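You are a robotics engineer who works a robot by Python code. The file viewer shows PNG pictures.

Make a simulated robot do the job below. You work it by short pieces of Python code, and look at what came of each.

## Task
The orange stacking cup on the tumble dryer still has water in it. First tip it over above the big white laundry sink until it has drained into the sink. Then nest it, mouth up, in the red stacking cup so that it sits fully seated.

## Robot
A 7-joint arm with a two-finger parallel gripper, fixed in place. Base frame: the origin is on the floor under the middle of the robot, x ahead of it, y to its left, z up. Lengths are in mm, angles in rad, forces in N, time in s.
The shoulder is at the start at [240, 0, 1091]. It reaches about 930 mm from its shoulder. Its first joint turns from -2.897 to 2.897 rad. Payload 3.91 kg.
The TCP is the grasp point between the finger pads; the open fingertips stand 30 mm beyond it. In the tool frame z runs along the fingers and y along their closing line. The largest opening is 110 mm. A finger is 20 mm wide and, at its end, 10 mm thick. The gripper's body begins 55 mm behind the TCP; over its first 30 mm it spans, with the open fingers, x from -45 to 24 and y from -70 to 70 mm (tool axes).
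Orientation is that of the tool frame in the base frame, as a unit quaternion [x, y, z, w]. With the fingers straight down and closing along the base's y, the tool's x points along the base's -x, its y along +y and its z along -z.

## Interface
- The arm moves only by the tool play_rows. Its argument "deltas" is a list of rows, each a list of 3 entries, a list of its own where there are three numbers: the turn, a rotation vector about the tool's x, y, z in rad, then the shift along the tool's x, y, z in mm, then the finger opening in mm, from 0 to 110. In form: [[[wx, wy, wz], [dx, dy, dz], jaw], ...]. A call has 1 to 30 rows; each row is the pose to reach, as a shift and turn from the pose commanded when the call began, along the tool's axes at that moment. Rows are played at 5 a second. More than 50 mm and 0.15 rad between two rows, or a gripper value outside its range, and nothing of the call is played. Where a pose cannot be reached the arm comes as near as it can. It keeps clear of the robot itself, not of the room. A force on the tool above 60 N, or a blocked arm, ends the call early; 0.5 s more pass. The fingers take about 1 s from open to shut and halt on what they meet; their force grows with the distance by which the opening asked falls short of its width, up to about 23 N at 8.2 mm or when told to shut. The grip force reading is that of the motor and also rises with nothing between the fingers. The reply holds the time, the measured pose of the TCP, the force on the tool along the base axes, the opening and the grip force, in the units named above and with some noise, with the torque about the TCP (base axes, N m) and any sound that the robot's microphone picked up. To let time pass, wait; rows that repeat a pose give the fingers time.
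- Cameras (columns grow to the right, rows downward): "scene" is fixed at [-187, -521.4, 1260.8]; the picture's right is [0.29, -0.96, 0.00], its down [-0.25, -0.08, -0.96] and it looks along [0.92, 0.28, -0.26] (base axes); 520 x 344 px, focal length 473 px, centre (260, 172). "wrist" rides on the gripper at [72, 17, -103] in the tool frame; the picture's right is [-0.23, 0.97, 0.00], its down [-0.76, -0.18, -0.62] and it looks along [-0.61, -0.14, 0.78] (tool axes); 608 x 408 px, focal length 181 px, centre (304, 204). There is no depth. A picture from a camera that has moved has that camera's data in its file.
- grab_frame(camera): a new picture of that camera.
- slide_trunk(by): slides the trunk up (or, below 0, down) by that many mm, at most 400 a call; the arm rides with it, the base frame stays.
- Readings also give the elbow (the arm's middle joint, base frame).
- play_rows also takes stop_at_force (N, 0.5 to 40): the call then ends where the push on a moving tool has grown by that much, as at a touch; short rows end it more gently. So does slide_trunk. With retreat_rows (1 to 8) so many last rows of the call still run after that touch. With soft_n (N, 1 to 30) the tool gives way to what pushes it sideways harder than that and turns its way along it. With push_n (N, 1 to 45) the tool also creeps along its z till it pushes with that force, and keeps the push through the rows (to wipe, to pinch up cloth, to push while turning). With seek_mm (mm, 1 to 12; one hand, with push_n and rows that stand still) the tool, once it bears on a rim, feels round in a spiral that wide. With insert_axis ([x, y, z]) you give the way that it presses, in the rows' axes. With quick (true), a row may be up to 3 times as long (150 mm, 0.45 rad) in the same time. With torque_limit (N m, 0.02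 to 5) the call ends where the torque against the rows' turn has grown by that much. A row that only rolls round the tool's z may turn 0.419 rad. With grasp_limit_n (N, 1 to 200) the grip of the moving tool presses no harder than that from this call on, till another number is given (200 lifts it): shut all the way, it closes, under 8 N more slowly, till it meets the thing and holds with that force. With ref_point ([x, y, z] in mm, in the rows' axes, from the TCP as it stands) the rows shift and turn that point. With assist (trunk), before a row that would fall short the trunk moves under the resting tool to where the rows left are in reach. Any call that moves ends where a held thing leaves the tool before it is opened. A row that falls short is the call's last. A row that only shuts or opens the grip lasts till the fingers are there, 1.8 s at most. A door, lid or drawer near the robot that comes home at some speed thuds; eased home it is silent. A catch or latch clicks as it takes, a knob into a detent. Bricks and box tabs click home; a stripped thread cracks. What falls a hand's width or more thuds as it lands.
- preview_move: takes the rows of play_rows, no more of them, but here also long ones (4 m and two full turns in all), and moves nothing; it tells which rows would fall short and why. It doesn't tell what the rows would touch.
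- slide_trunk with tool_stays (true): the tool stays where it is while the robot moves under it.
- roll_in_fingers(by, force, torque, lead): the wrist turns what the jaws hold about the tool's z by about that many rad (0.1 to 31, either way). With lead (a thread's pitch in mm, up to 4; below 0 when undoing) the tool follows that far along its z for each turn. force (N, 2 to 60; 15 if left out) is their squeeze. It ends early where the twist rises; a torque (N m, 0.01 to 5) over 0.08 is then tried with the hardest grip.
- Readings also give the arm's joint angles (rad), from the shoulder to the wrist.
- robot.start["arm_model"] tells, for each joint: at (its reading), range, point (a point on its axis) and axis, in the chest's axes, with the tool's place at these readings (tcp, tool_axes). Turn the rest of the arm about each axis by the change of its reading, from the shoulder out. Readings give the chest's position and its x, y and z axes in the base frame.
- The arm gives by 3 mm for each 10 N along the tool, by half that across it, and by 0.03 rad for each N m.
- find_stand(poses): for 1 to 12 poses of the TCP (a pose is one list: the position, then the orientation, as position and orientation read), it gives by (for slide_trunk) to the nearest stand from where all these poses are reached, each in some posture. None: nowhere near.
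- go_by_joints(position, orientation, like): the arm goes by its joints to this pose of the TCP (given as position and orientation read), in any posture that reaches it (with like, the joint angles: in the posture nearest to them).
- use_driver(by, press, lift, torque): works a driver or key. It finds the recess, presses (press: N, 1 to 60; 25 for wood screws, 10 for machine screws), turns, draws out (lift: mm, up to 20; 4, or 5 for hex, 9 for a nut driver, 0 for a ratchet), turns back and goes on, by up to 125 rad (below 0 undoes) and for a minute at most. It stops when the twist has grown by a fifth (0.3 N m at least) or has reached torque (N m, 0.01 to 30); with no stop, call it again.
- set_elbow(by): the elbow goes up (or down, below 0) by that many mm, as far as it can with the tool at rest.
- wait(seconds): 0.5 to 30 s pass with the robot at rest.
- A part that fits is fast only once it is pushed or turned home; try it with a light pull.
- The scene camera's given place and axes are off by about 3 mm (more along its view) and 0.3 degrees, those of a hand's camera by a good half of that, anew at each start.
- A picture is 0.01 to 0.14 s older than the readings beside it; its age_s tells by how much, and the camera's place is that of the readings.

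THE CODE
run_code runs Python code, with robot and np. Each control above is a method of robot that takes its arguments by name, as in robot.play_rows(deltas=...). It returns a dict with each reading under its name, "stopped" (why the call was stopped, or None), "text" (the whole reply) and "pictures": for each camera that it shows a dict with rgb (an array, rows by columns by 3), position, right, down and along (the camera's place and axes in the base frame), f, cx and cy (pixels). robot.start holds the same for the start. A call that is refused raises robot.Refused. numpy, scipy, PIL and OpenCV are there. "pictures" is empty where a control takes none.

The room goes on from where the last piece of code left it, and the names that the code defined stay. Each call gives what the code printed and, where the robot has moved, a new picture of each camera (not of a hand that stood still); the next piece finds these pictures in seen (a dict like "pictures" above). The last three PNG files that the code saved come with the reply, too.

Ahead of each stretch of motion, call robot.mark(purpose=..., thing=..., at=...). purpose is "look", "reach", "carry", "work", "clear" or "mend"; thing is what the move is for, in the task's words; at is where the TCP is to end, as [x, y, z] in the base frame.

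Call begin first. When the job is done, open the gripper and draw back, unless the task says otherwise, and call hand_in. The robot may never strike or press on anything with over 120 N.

Request:
begin()

```text
The code runs in /workdir/runs/start0.
time: 0.0
position: [552.0, 72.6, 1112.0]
orientation: [0.0, 1.0, 0.001, 0.001]
wrist_force: [-1.2, 0.8, 0.4]
wrist_torque: [0.0, 0.0, 0.0]
finger_gap: 110.1
grasp_force: 0.1
joint angles: [-1.375, 1.791, 0.993, 2.199, -2.11, -1.88, -0.976]
elbow: [336.1, 333.8, 1188.1]
trunk travel left (down, up): [-606.0, 76.0]
chest position: [140.0, 1.3, 1091.0]
chest axes: [[1.0, -0.0004, 0.0], [0.0004, 1.0, 0.0], [0.0, 0.0, 1.0]]
at 0 s; pictures: scene, wrist
```

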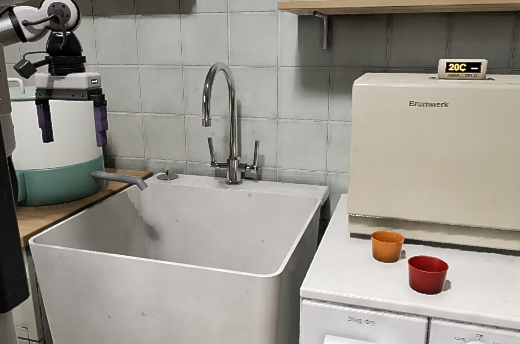

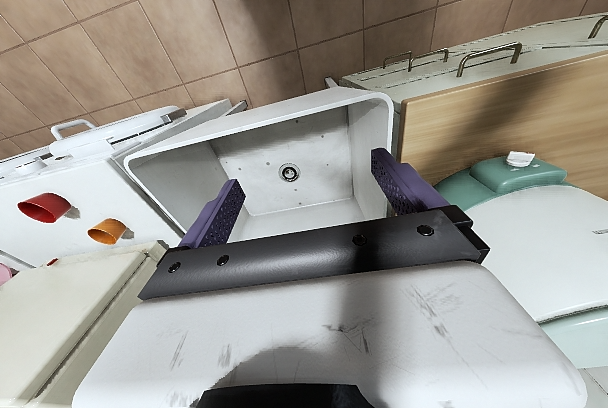

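```python
from PIL import Image
import cv2
S=robot.start
print({k:v for k,v in S.items() if k not in('pictures',)})
for c,p in S['pictures'].items():
    print(c,{k:v for k,v in p.items() if k!='rgb'})
def zoom(p,box,s,name):
    im=Image.fromarray(p['rgb']).crop(box)
    im=im.resize((im.width*s,im.height*s),Image.BICUBIC); im.save(name)
P0=S['pictures']
zoom(P0['scene'],(0,0,520,344),3,'a.png')
zoom(P0['scene'],(355,215,465,305),10,'b.png')
zoom(P0['wrist'],(0,170,160,270),8,'c.png')
```

```text
{'stopped': None, 'text': 'time: 0.0\nposition: [552.0, 72.6, 1112.0]\norientation: [0.0, 1.0, 0.001, 0.001]\nwrist_force: [-1.2, 0.8, 0.4]\nwrist_torque: [0.0, 0.0, 0.0]\nfinger_gap: 110.1\ngrasp_force: 0.1\njoint angles: [-1.375, 1.791, 0.993, 2.199, -2.11, -1.88, -0.976]\nelbow: [336.1, 333.8, 1188.1]\ntrunk travel left (down, up): [-606.0, 76.0]\nchest position: [140.0, 1.3, 1091.0]\nchest axes: [[1.0, -0.0004, 0.0], [0.0004, 1.0, 0.0], [0.0, 0.0, 1.0]]', 'time': 0.0, 'position': [552.0, 72.6, 1112.0], 'orientation': [0.0, 1.0, 0.001, 0.001], 'wrist_force': [-1.2, 0.8, 0.4], 'wrist_torque': [0.0, 0.0, 0.0], 'finger_gap': 110.1, 'grasp_force': 0.1, 'joint angles': [-1.375, 1.791, 0.993, 2.199, -2.11, -1.88, -0.976], 'elbow': [336.1, 333.8, 1188.1], 'trunk travel left (down, up)': [-606.0, 76.0], 'chest position': [140.0, 1.3, 1091.0], 'chest axes': [[1.0, -0.0004, 0.0], [0.0004, 1.0, 0.0], [0.0, 0.0, 1.0]], 'arm_model': {'at': [-1.37445, 1.79053, 0.99257, 2.19859, -2.1108, -1.8792, -0.97546], 'range': [[-2.86234, 2.86234], [-1.15192, 2.16421], [-2.56563, 2.56563], [0.03491, 2.56563], [-2.86234, 2.86234], [-2.00713, 2.00713], [-3.00197, 3.00197]], 'point': [[100.0, 0.0, 100.0], [100.0, 0.0, 0.0], [120.6, 103.4, 23.5], [196.7, 334.7, 97.3], [280.2, 265.3, 149.6], [410.9, 72.2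, 223.9], [410.9, 72.2, 153.9]], 'axis': [[0.0, 0.0, -1.0], [0.9808, -0.1951, 0.0], [0.1904, 0.9572, 0.2181], [0.5717, 0.0725, -0.8173], [0.534, -0.7891, 0.3036], [-0.8282, -0.5605, 0.0001], [0.0, -0.0001, -1.0]], 'slides': [False, False, False, False, False, False, False], 'tcp': [410.9, 72.1, 18.9], 'tool_axes': [[-1.0, 0.0004, 0.0], [0.0004, 1.0, -0.0001], [0.0, -0.0001, -1.0]]}}
scene {'position': array([-187. , -521.4, 1260.8]), 'right': array([ 0.2905, -0.9569,  0.    ]), 'down': array([-0.2509, -0.0762, -0.965 ]), 'along': array([ 0.9234,  0.2803, -0.2622]), 'f': 472.6, 'cx': 260.0, 'cy': 172.0, 'age_s': 0.066}
wrist {'position': array([ 478.5,   89.4, 1212.3]), 'right': array([2.268e-01, 9.740e-01, 6.000e-04]), 'down': array([ 0.7623, -0.178 ,  0.6223]), 'along': array([ 0.6063, -0.1408, -0.7828]), 'f': 181.1, 'cx': 304.0, 'cy': 204.0, 'age_s': 0.023}
at 0 s; pictures: a.png, b.png, c.png
```

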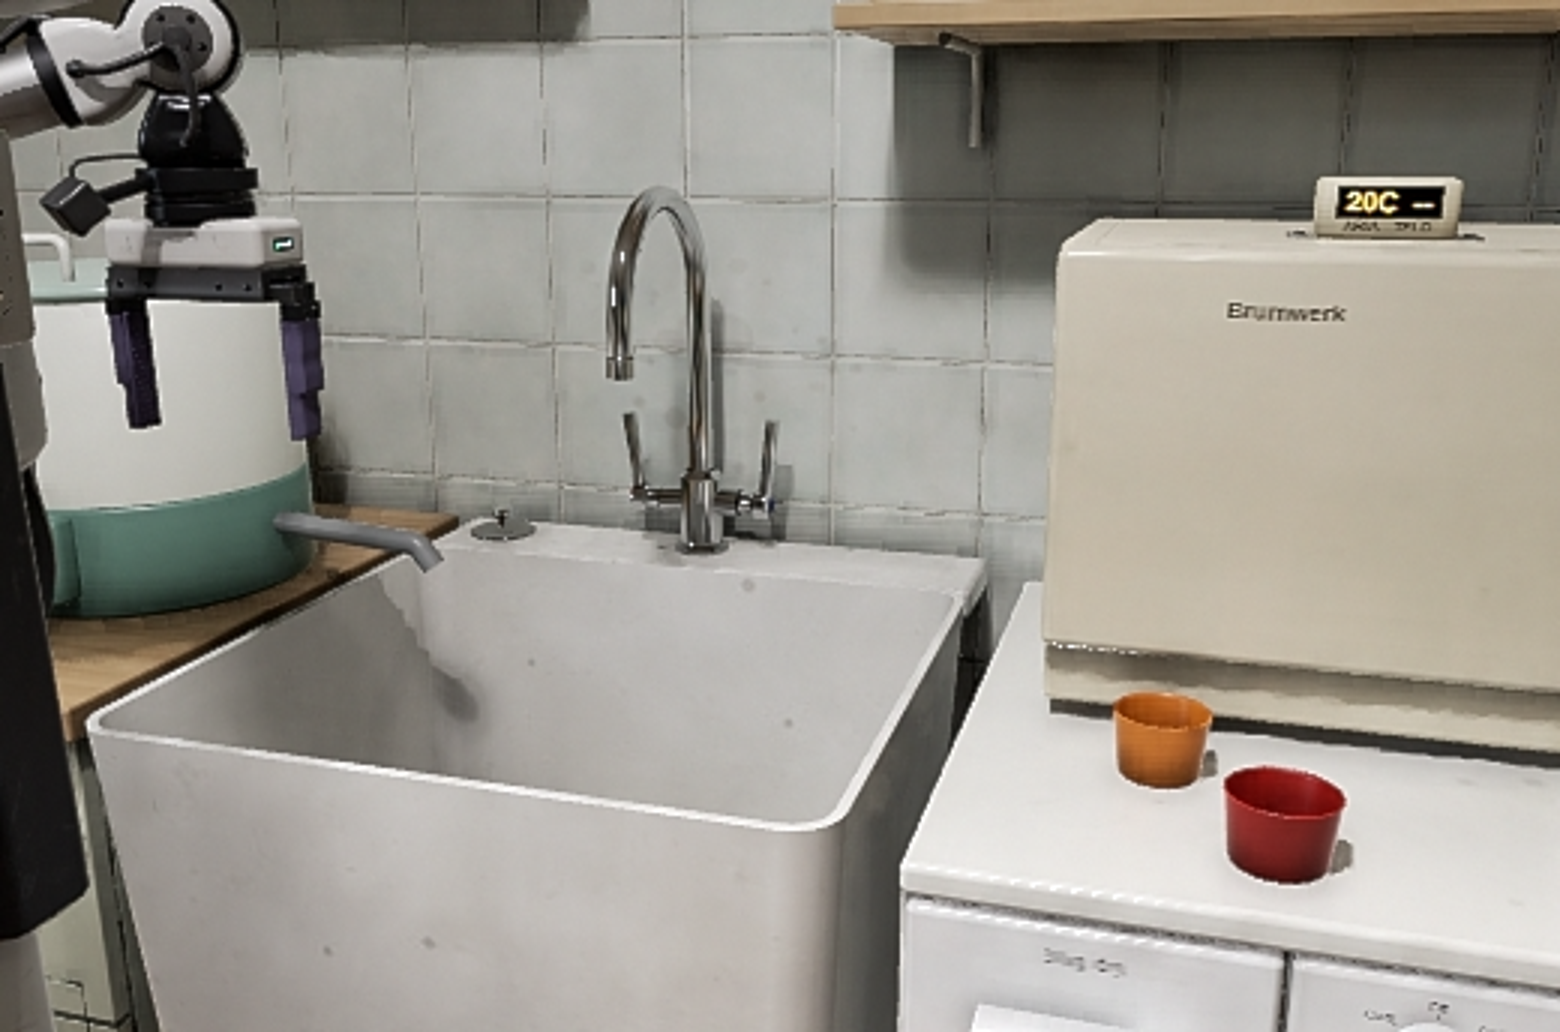

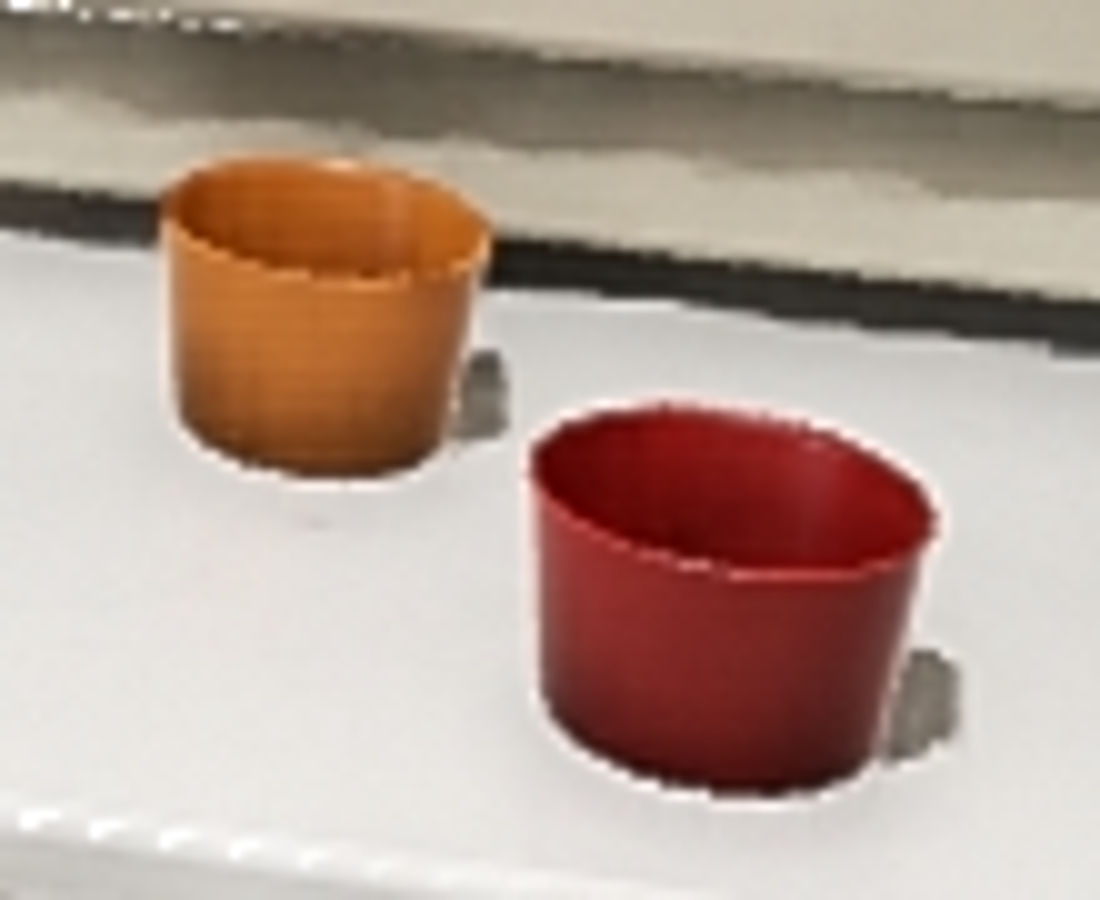

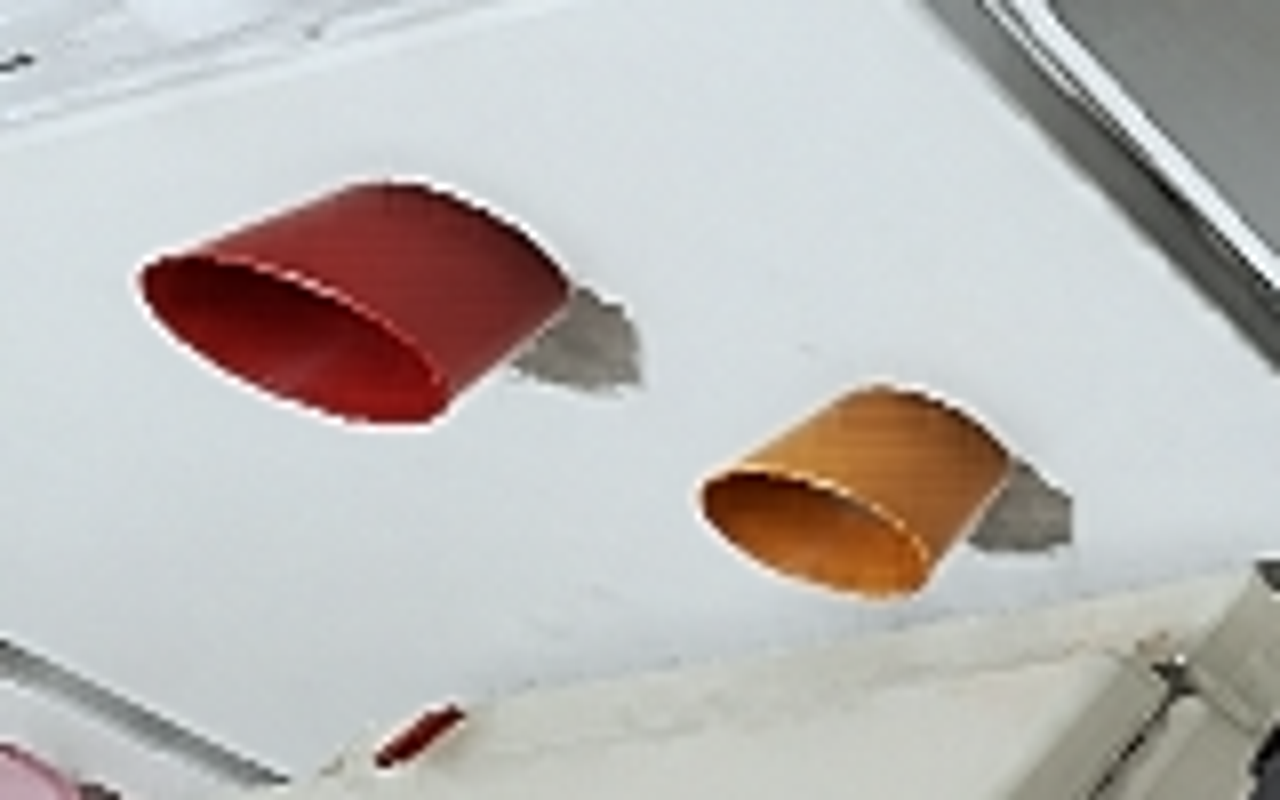

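```python
from scipy.optimize import least_squares
from scipy.spatial.transform import Rotation as Rot, Slerp
np.set_printoptions(precision=2,suppress=True,linewidth=150)
def ray(p,u,v):
    d=p['along']+p['right']*(u-p['cx'])/p['f']+p['down']*(v-p['cy'])/p['f']
    return np.array(p['position'],float),d/np.linalg.norm(d)
def proj(p,X):
    X=np.atleast_2d(X)-p['position']
    z=X@p['along']
    return np.stack([p['cx']+p['f']*(X@p['right'])/z,p['cy']+p['f']*(X@p['down'])/z],1)
def tri(obs):
    A=np.zeros((3,3));b=np.zeros(3);rs=[]
    for p,u,v in obs:
        o,d=ray(p,u,v);M=np.eye(3)-np.outer(d,d);A+=M;b+=M@o;rs.append((o,M))
    X=np.linalg.solve(A,b)
    return X,[round(np.linalg.norm(M@(X-o)),1) for o,M in rs]
def onz(p,u,v,z):
    o,d=ray(p,u,v);return o+d*(z-o[2])/d[2]
sc,wr=P0['scene'],P0['wrist']
print('orange rim',tri([(sc,355+32.7,215+22),(wr,815/8,170+535/8)]))
print('red rim',tri([(sc,355+73.3,215+49),(wr,295/8,170+340/8)]))
zoom(wr,(0,60,304,330),5,'a.png')
zoom(wr,(200,40,504,270),5,'b.png')
```

```text
orange rim (array([ 712.69, -510.84,  893.23]), [np.float64(0.3), np.float64(0.3)])
red rim (array([ 609.06, -582.42,  893.57]), [np.float64(0.9), np.float64(0.9)])
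at 0 s; pictures: a.png, b.png
```

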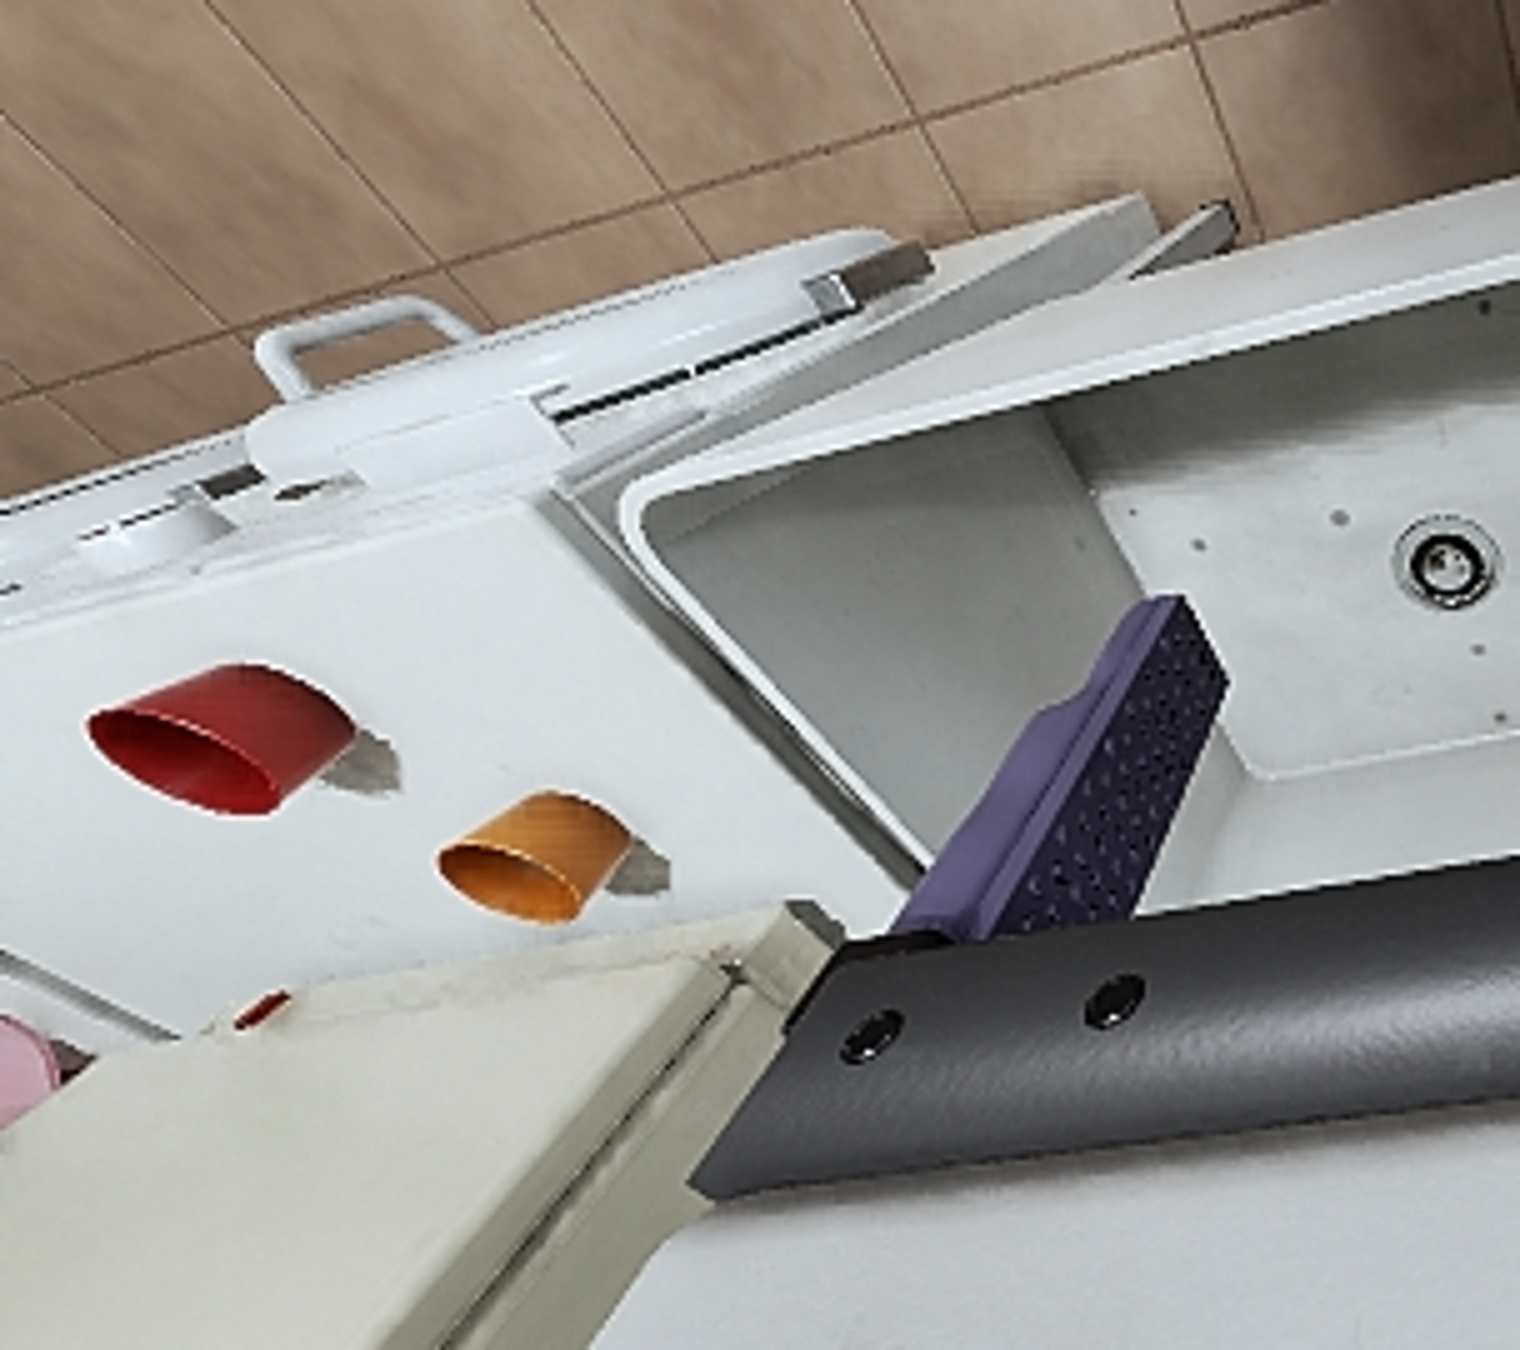

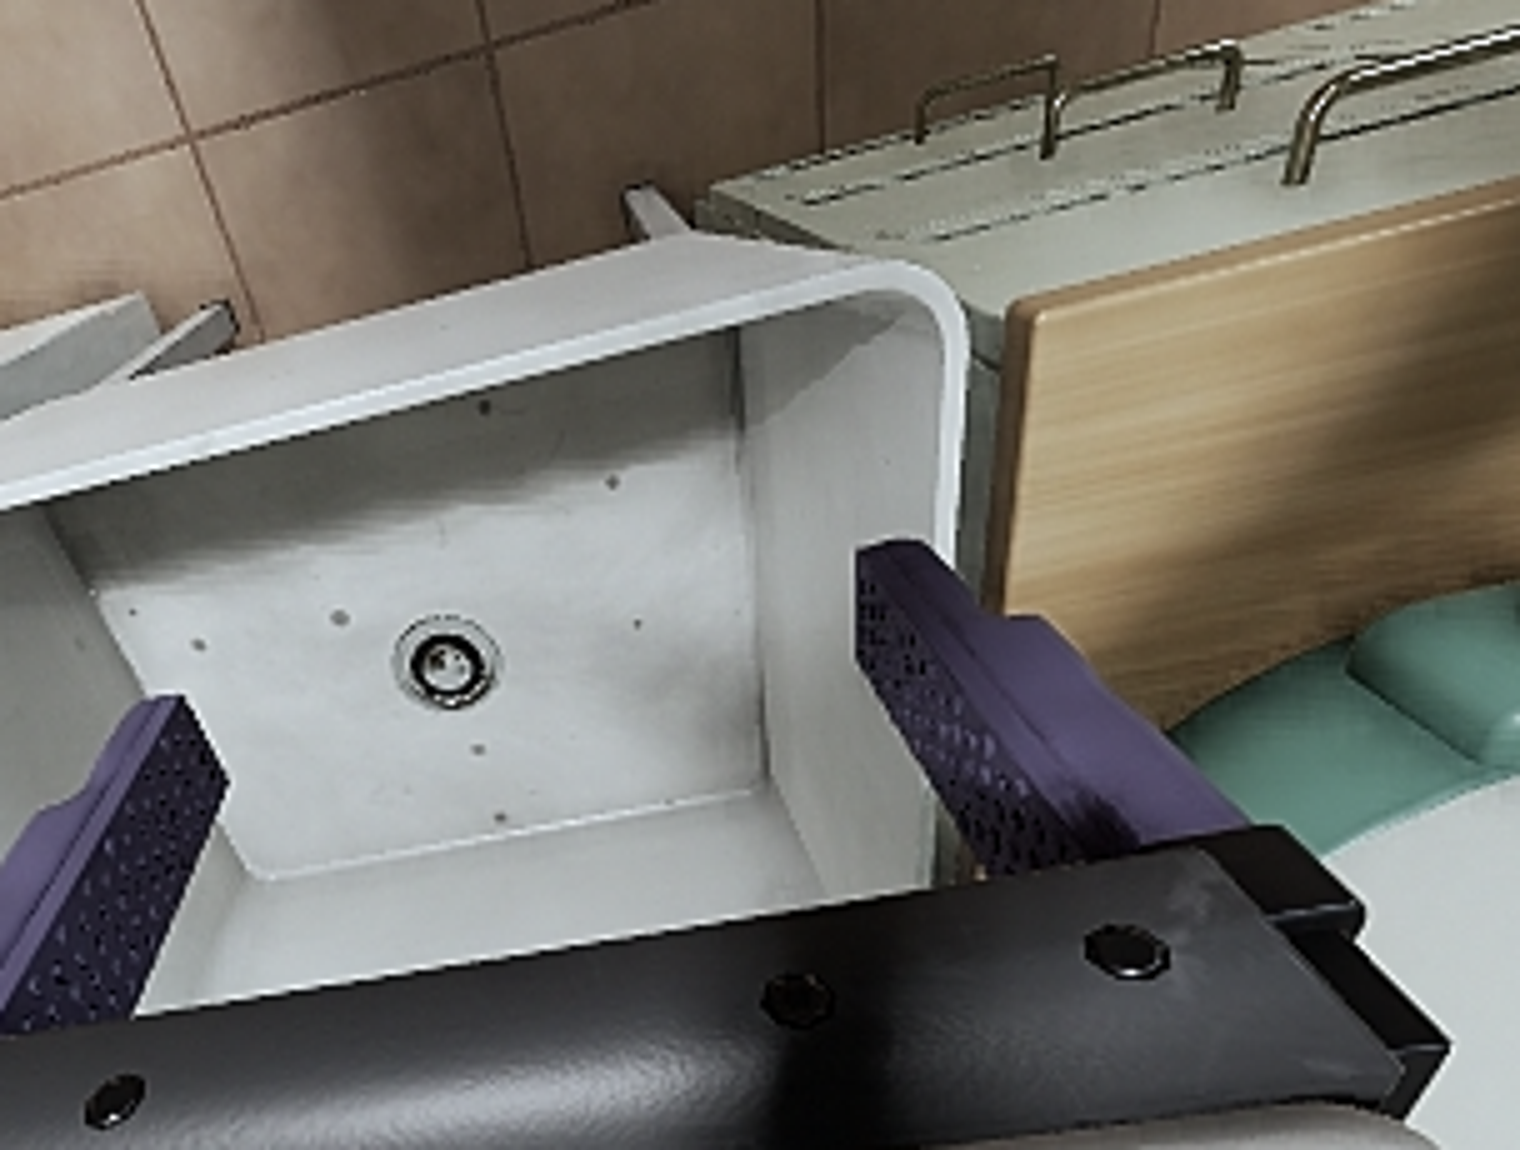

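```python
from skimage import measure
```

```text
Traceback (most recent call last):
  File "code3", line 2, in <module>
    from skimage import measure
ModuleNotFoundError: No module named 'skimage'
at 0 s; pictures: none, as the robot has not moved
```

```python
def avg(cam,n=6):
    ps=[robot.grab_frame(camera=cam)['pictures'][cam] for i in range(n)]
    p=dict(ps[-1]); p['rgb']=np.mean([q['rgb'].astype(float) for q in ps],0).round().astype(np.uint8)
    for k in('position','right','down','along'): p[k]=np.mean([q[k] for q in ps],0)
    return p
sc=avg('scene');wr=avg('wrist')
def chroma(p):
    a=p['rgb'].astype(np.float32)
    return a[...,0]-a[...,2]
def outline(p,box,seed,thr=None,s=8):
    x0,y0,x1,y1=box
    a=p['rgb'][y0:y1,x0:x1].astype(np.float32)
    a=cv2.resize(a,None,fx=s,fy=s,interpolation=cv2.INTER_LINEAR)
    sat=(a[...,0]-a[...,2])/(a[...,0]+10)
    m=(sat>(thr or 0.3)).astype(np.uint8)
    cs,_=cv2.findContours(m,cv2.RETR_EXTERNAL,cv2.CHAIN_APPROX_NONE)
    c=[c for c in cs if cv2.pointPolygonTest(c,((seed[0]-x0)*s,(seed[1]-y0)*s),False)>0][0][:,0,:]
    return (c[::4]+0.5)/s+[x0,y0]
th=np.linspace(0,2*np.pi,120,endpoint=False)
def circ(x,y,z,r): return np.stack([x+r*np.cos(th),y+r*np.sin(th),z+0*th],1)
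def sdist(poly,pts):
    h=cv2.convexHull((poly*100).astype(np.float32))
    return np.array([cv2.pointPolygonTest(h,(float(u*100),float(v*100)),True) for u,v in pts])/100
def fitcup(obs,q0):
    def res(q):
        x,y,z0,z1,r0,r1=q
        X=np.vstack([circ(x,y,z0,r0),circ(x,y,z1,r1)])
        return np.concatenate([sdist(proj(p,X),o) for p,o in obs])
    r=least_squares(res,q0,diff_step=None,x_scale=1,loss='soft_l1',f_scale=0.3,jac=lambda q:np.stack([(res(q+0.1*e)-res(q-0.1*e))/0.2 for e in np.eye(len(q))],1))
    return r.x,np.sqrt(np.mean(r.fun**2))
oO=[(sc,outline(sc,(360,220,415,270),(387,250))),(wr,outline(wr,(80,210,135,252),(110,228)))]
oR=[(sc,outline(sc,(400,248,455,302),(427,280))),(wr,outline(wr,(10,185,80,230),(50,203)))]
qO,e=fitcup(oO,[712,-511,845,893,28,32]);print(qO,e)
qR,e=fitcup(oR,[609,-582,845,893,30,35]);print(qR,e)
def overlay(p,box,s,curves,name,pts=()):
    im=np.array(Image.fromarray(p['rgb']).crop(box).resize(((box[2]-box[0])*s,(box[3]-box[1])*s),Image.BICUBIC))
    for X in curves:
        uv=(proj(p,X)-box[:2])*s
        cv2.polylines(im,[uv.round().astype(np.int32)],True,(0,255,0),1)
    for o in pts:
        for u,v in (o-box[:2])*s: cv2.circle(im,(int(u),int(v)),1,(0,0,255),-1)
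    Image.fromarray(im).save(name)
def cc(q): return [circ(q[0],q[1],q[2],q[4]),circ(q[0],q[1],q[3],q[5])]
overlay(sc,(355,215,465,305),10,cc(qO)+cc(qR),'a.png',[oO[0][1],oR[0][1]])
overlay(wr,(0,170,160,270),8,cc(qO)+cc(qR),'b.png',[oO[1][1],oR[1][1]])
print('dryer corner',tri([(sc,903/3,868/3),(wr,535/5,60+503/5)]))
print('sink front right',tri([(sc,825/3,825/3),(wr,632/5,60+497/5)]))
print('sink front left',tri([(sc,93/3,722/3),(wr,200+930/5,40+290/5)]))
```

```text
[ 713.68 -510.51  849.81  894.1    24.91   31.14] 0.6244684498961696
[ 610.34 -582.02  850.46  893.73   26.28   32.07] 0.26512551041852217
dryer corner (array([ 549.7 , -372.21,  842.17]), [np.float64(1.6), np.float64(1.6)])
sink front right (array([ 557.19, -319.83,  854.68]), [np.float64(5.8), np.float64(5.8)])
sink front left (array([560.35, 213.84, 857.54]), [np.float64(0.9), np.float64(0.9)])
at 0 s; pictures: a.png, b.png
```

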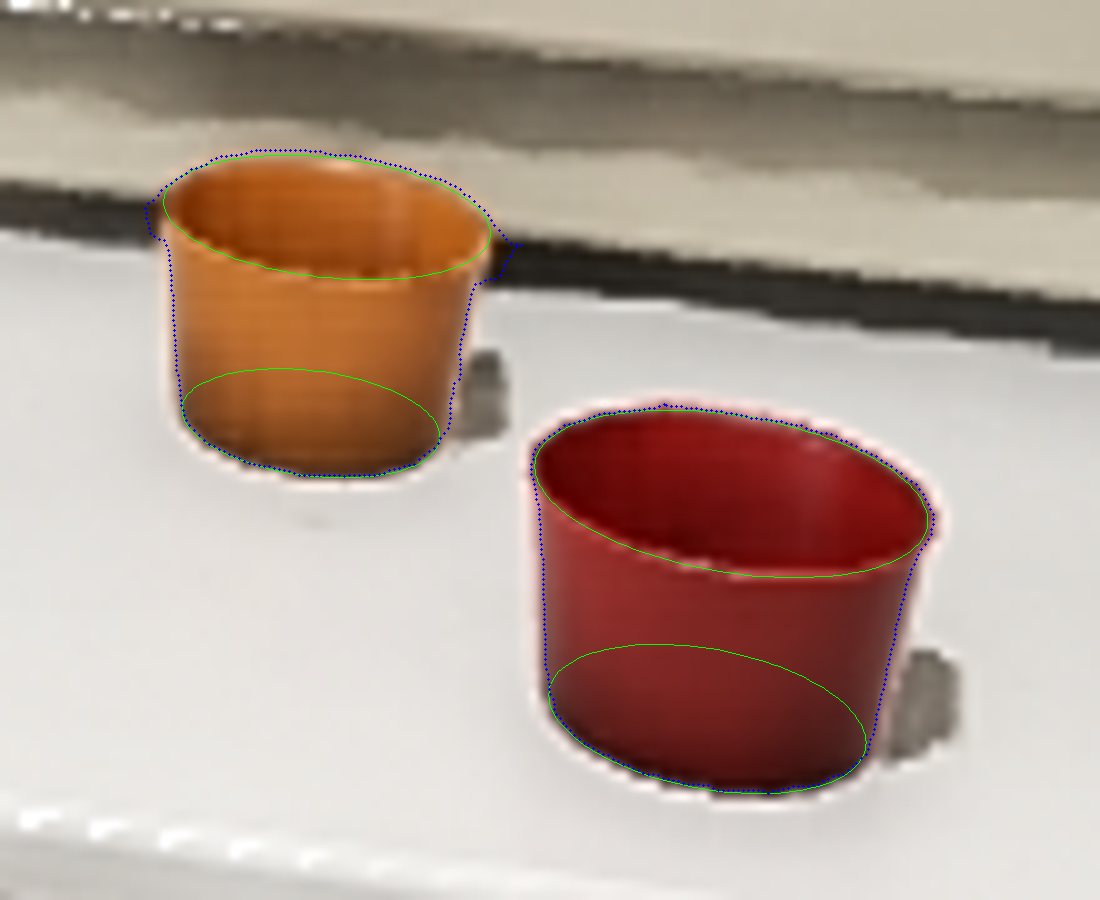

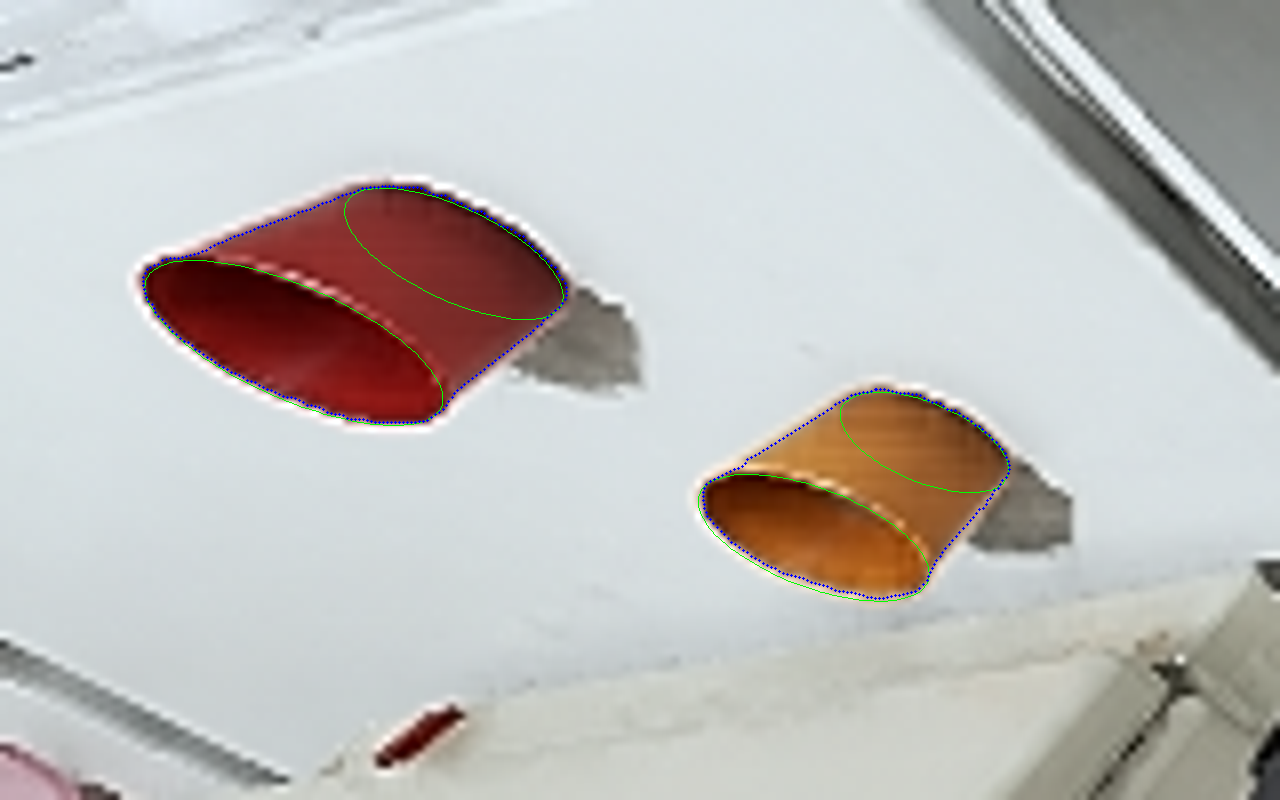

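```python
def onx(p,u,v,x):
    o,d=ray(p,u,v);return o+d*(x-o[0])/d[0]
def ony(p,u,v,y):
    o,d=ray(p,u,v);return o+d*(y-o[1])/d[1]
print('appl foot',onz(sc,1051/3,712/3,850),onz(sc,1555/3,767/3,850))
print('appl bottom edge wrist',onz(wr,785/5,60+903/5,860),onz(wr,300/5,60+992/5,860))
print('appl corner',tri([(sc,1047/3,697/3),(wr,785/5,60+903/5)]),tri([(sc,1045/3,640/3),(wr,715/5,60+960/5)]))
print('appl top',onx(sc,1060/3,255/3,810))
print('sink back',onz(sc,960/3,595/3,857),onz(sc,985/3,560/3,857),onz(sc,440/3,545/3,857))
tb=onz(sc,702/3,548/3,857);print('tap base',tb)
print('spout',ony(sc,620/3,380/3,tb[1]),ony(sc,655/3,188/3,tb[1]))
print('spin spout',[ony(sc,432/3,565/3,y) for y in(100,150,200)])
print('counter corner',tri([(sc,68/3,712/3),(wr,200+1025/5,40+310/5)]))
print('spin dryer base',[onz(sc,u/3,v/3,900) for u,v in((100,615),(200,605),(300,572))])
print('drain',onz(wr,289,173,520))
print('shelf',onx(sc,835/3,20/3,950),onx(sc,975/3,145/3,1150))
AM=S['arm_model']
def fk(q,chest=np.array([140,1.3,1091.])):
    R=np.eye(3);t=np.zeros(3);pts=[]
    for i in range(7):
        p=np.array(AM['point'][i]);a=np.array(AM['axis'][i]);a/=np.linalg.norm(a)
        pts.append(R@p+t+chest)
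        Ri=Rot.from_rotvec(a*(q[i]-AM['at'][i])).as_matrix()
        t=t+R@(p-Ri@p);R=R@Ri
    return R@np.array(AM['tcp'])+t+chest,Rot.from_matrix(R@np.array(AM['tool_axes']).T),np.array(pts)
Rdown=Rot.from_quat([0,1,0,0])
def ori(yaw,lean,flip):
    # lean>0: fingers point along heading 'yaw'; flip: camera on far/top side
    R=Rot.from_euler('z',yaw,degrees=True)*Rot.from_euler('y',-lean,degrees=True)*Rdown
    return R*Rot.from_euler('z',180,degrees=True) if flip else R
rng=np.array(AM['range'])
def ik(p,R,q0):
    def res(q):
        a,B,_=fk(q);return np.r_[(a-p)/100,(B*R.inv()).as_rotvec()*3,0.05*(q-q0)]
    r=least_squares(res,np.clip(q0,rng[:,0]+1e-3,rng[:,1]-1e-3),bounds=(rng[:,0],rng[:,1]));return r.x,np.linalg.norm(r.fun[:6])
q0=np.array(S['joint angles'])
q=q0
way=[([552,72,1112],0,0),([600,-250,1080],0,15),([650,-511,980],0,35),([703,-511,908],0,35),([700,-500,980],0,35),([700,-300,980],30,35),([720,-150,960],50,35),([720,-130,950],70,0),([720,-110,950],100,-45),([720,-100,970],120,-95)]
for a,b in zip(way[:-1],way[1:]):
    for s in np.linspace(0.2,1,5):
        q,e=ik(np.array(a[0])*(1-s)+np.array(b[0])*s,ori(a[1]*(1-s)+b[1]*s,a[2]*(1-s)+b[2]*s,False),q)
    print(b,q,round(e,3),fk(q)[2][3].round(),fk(q)[2][5].round())
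```

```text
appl foot [ 793.51 -431.2   850.  ] [ 797.48 -764.49  850.  ]
appl bottom edge wrist [ 787.26 -428.92  860.  ] [ 791.26 -800.13  860.  ]
appl corner (array([ 786.84, -427.77,  862.51]), [np.float64(1.6), np.float64(1.6)]) (array([ 775.18, -425.68,  910.99]), [np.float64(0.9), np.float64(0.9)])
appl top [ 810.   -419.12 1178.71]
sink back [1022.34 -323.87  857.  ] [1136.6  -328.48  857.  ] [1028.39  206.48  857.  ]
tap base [1095.23  -50.42  857.  ]
spout [ 901.98  -50.42 1058.84] [ 990.56  -50.42 1212.81]
spin spout [array([835.57, 100.  , 902.47]), array([917.85, 150.  , 873.64]), array([1000.13,  200.  ,  844.81])]
counter corner (array([574.18, 247.63, 855.4 ]), [np.float64(0.1), np.float64(0.1)])
spin dryer base [array([652.16, 282.04, 900.  ]), array([694.73, 224.14, 900.  ]), array([792.31, 200.95, 900.  ])]
drain [834.26 -59.28 520.  ]
shelf [ 950.   -221.33 1344.64] [1150.   -302.3  1248.22]
([600, -250, 1080], 0, 15) [-0.48  2.12  1.36  2.03 -1.89 -1.51 -1.61] 0.0 [ 525.  111. 1284.] [ 547. -250. 1278.]
([650, -511, 980], 0, 35) [ 0.38  1.95  1.88  1.42 -1.39 -1.46 -1.8 ] 0.0 [ 542. -155. 1213.] [ 532. -511. 1148.]
([703, -511, 908], 0, 35) [ 0.39  1.82  1.96  1.29 -1.3  -1.34 -1.74] 0.0 [ 554. -162. 1167.] [ 585. -511. 1076.]
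([700, -500, 980], 0, 35) [ 0.34  1.93  1.89  1.33 -1.38 -1.4  -1.69] 0.0 [ 550. -144. 1206.] [ 582. -500. 1148.]
([700, -300, 980], 30, 35) [-0.06  2.07  1.86  1.77 -1.51 -1.56 -2.18] 0.0 [ 562.  -15. 1254.] [ 598. -359. 1148.]
([720, -150, 960], 50, 35) [-0.36  2.1   1.88  1.91 -1.55 -1.55 -2.35] 0.0 [ 547.   80. 1265.] [ 644. -240. 1128.]
([720, -130, 950], 70, 0) [-0.64  1.91  1.68  1.8  -1.88 -1.39 -2.34] 0.0 [ 534.  176. 1208.] [ 720. -130. 1155.]
([720, -110, 950], 100, -45) [-1.06  1.56  1.55  1.97 -1.99 -0.91 -2.52] 0.0 [ 448.  297. 1088.] [ 695.   33. 1095.]
([720, -100, 970], 120, -95) [-1.39  0.85  1.6   2.13 -1.99 -0.47 -2.17] 0.001 [323. 261. 853.] [618.  77. 952.]
at 0 s; pictures: none, as the robot has not moved
```

```python
cmd={'p':np.array(S['position']),'R':Rdown}
def rows_of(poses):
    Ri=cmd['R'].inv()
    return [[(Ri*R).as_rotvec().tolist(),Ri.apply(np.array(p)-cmd['p']).tolist(),float(j)] for p,R,j in poses]
def steps(poses):
    ps=[(cmd['p'],cmd['R'],0)]+list(poses)
    return max(np.linalg.norm(np.array(a[0])-b[0]) for a,b in zip(ps,ps[1:])),max((a[1].inv()*b[1]).magnitude() for a,b in zip(ps,ps[1:]))
def play(poses,**kw):
    r=robot.play_rows(deltas=rows_of(poses),**kw)
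    if r['stopped']: cmd['p']=np.array(r['position']);cmd['R']=Rot.from_quat(r['orientation'])
    else: cmd['p']=np.array(poses[-1][0],float);cmd['R']=poses[-1][1]
    print(r['text']);print('cmd',cmd['p'],'rot err',(Rot.from_quat(r['orientation'])*cmd['R'].inv()).as_rotvec()*1000)
    return r
def ease(n,a=0.25):
    t=np.linspace(0,1,2001);v=np.minimum(1,np.minimum(t,1-t)/a);v=v*v*(3-2*v)*0.5+v*0.5;s=np.cumsum(v);s/=s[-1]
    return np.interp(np.arange(1,n+1)/n,t,s)
def bez(ctrl,ss):
    t=np.linspace(0,1,400)[:,None];P=[np.array(c,float)+0*t for c in ctrl]
    while len(P)>1:P=[a*(1-t)+b*t for a,b in zip(P,P[1:])]
    P=P[0];L=np.r_[0,np.cumsum(np.linalg.norm(np.diff(P,axis=0),axis=1))];L/=L[-1]
    return np.stack([np.interp(ss,L,P[:,k]) for k in range(3)],1)
Rg=ori(0,40,False);zt=Rg.apply([0,0,1])
G=np.array([713,-511,893])-zt*17
pre=G-zt*70
ss=ease(20)
pts=bez([cmd['p'],[570,-200,1100],pre-zt*110,pre],ss)
poses=[(p,ori(0,40*min(1,s/0.95),False),110-22*s) for p,s in zip(pts,ss)]
print(steps(poses))
pv=robot.preview_move(deltas=rows_of(poses+[(G,Rg,88),(G+[-10,0,70],Rg,60),([700,-180,970],ori(45,40,False),60),([720,-130,950],ori(65,0,False),60),([720,-110,950],ori(90,-45,False),60),([720,-110,970],ori(110,-90,False),60)]))
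print(pv['text'])
```

```text
(np.float64(42.67151363845398), 0.04899169830159527)
every row is in reach
at 0 s; pictures: scene, wrist
```

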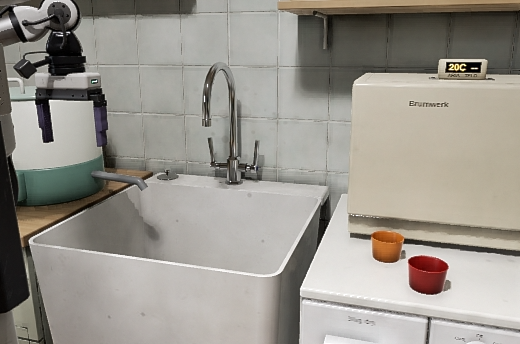

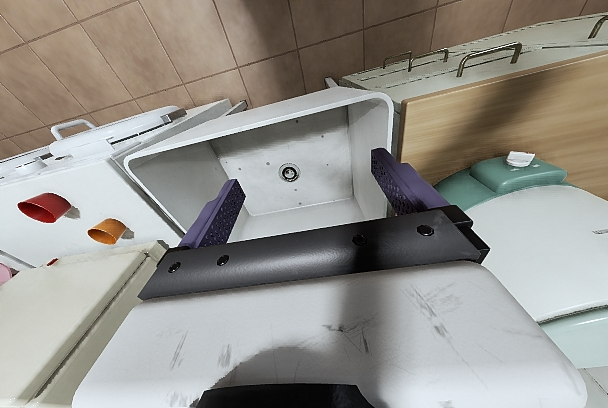

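```python
robot.mark(purpose='reach',thing='orange stacking cup',at=G.tolist())
r=play(poses)
w1=avg('wrist');s1=avg('scene')
overlay(w1,(0,0,608,408),2,cc(qO)+cc(qR),'a.png')
zoom(s1,(260,60,520,320),4,'b.png')
```

```text
time: 4.3
position: [655.1, -512.7, 956.5]
orientation: [-0.001, 0.94, 0.002, 0.34]
wrist_force: [0.9, 0.4, -0.2]
wrist_torque: [0.01, 0.0, 0.02]
finger_gap: 90.3
grasp_force: 0.0
joint angles: [0.363, 1.819, 1.796, 1.445, -1.168, -1.548, -1.831]
elbow: [555.0, -156.9, 1170.9]
joints allow a turn about the tool's z of: [4.887, -2.269]
trunk travel left (down, up): [-606.0, 76.0]
chest position: [140.9, 1.0, 1090.6]
chest axes: [[1.0, -0.0001, -0.0001], [0.0001, 1.0, 0.0], [0.0001, 0.0, 1.0]]
cmd [ 657.08 -511.    959.65] rot err [3.08 4.01 3.25]
at 4 s; pictures: scene, wrist, a.png, b.png
```

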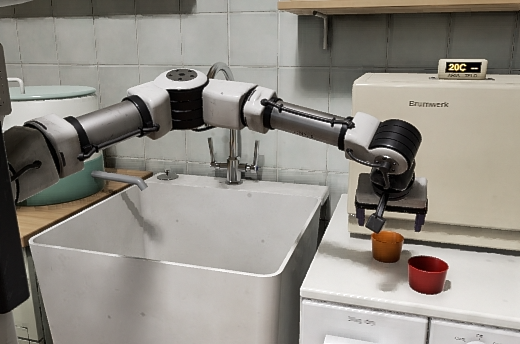

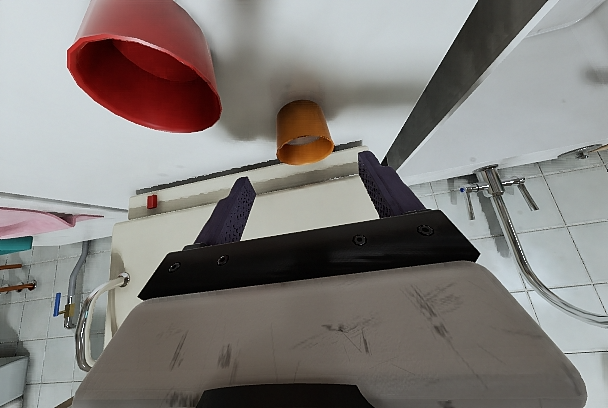

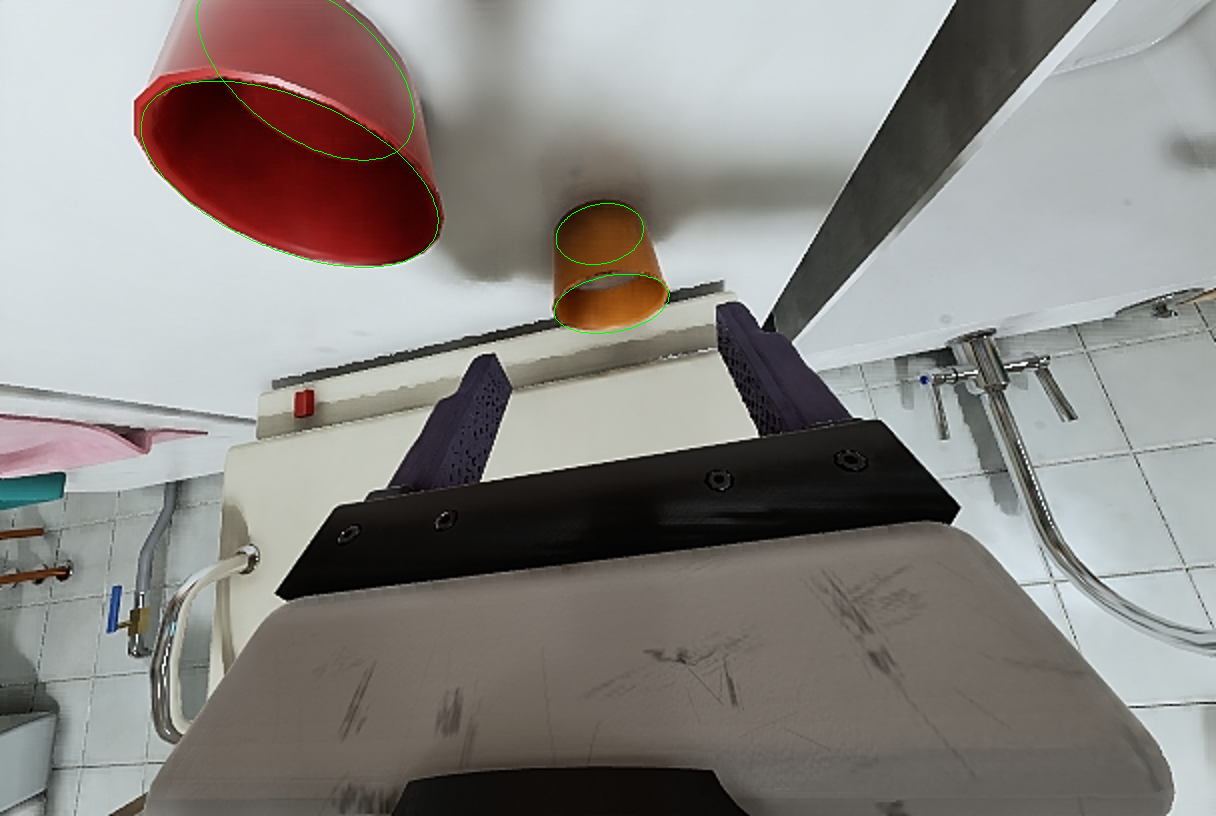

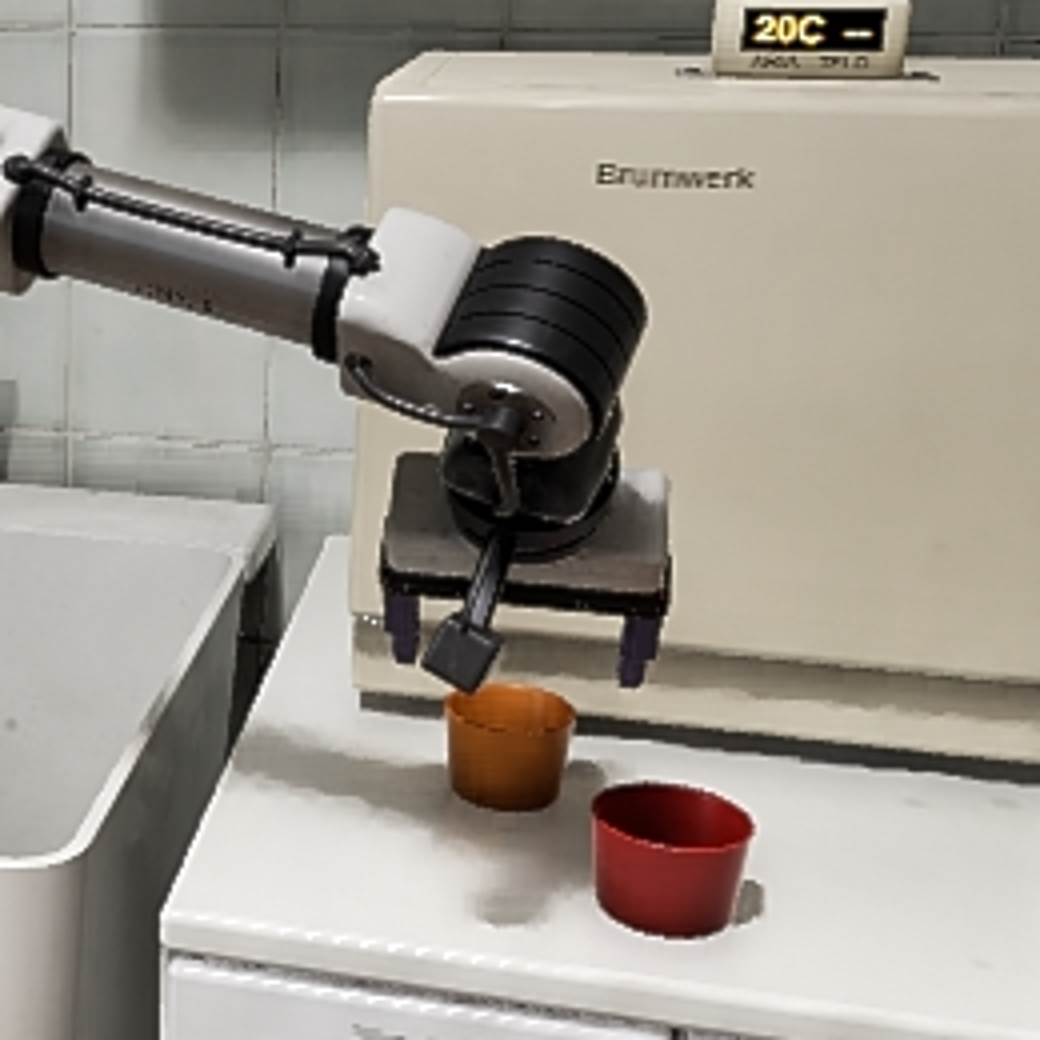

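```python
o1=outline(w1,(265,90,345,175),(303,125),0.4)
o2=outline(w1,(55,0,235,145),(150,90),0.35); o2=o2[o2[:,1]>45]
o2=o2[(o2[:,0]<200)|(o2[:,1]>100)]
oOs=oO[0][1]; oOs=oOs[(oOs[:,1]>245)]
qO2,e=fitcup([(sc,oOs),oO[1],(w1,o1)],qO);print(qO2,e)
qR2,e=fitcup(oR+[(w1,o2)],qR);print(qR2,e)
overlay(w1,(260,85,350,180),10,cc(qO2),'a.png',[o1])
overlay(w1,(50,0,240,145),7,cc(qR2),'b.png',[o2])
zoom(w1,(260,85,350,180),10,'c.png')
g=robot.grab_frame(camera='wrist');print(g['text'])
```

```text
[ 712.96 -510.53  849.2   893.16   25.37   30.38] 0.4566859393096193
[ 610.25 -581.57  849.82  892.56   25.17   33.28] 0.6144932709293243
taken
at 4 s; pictures: a.png, b.png, c.png
```

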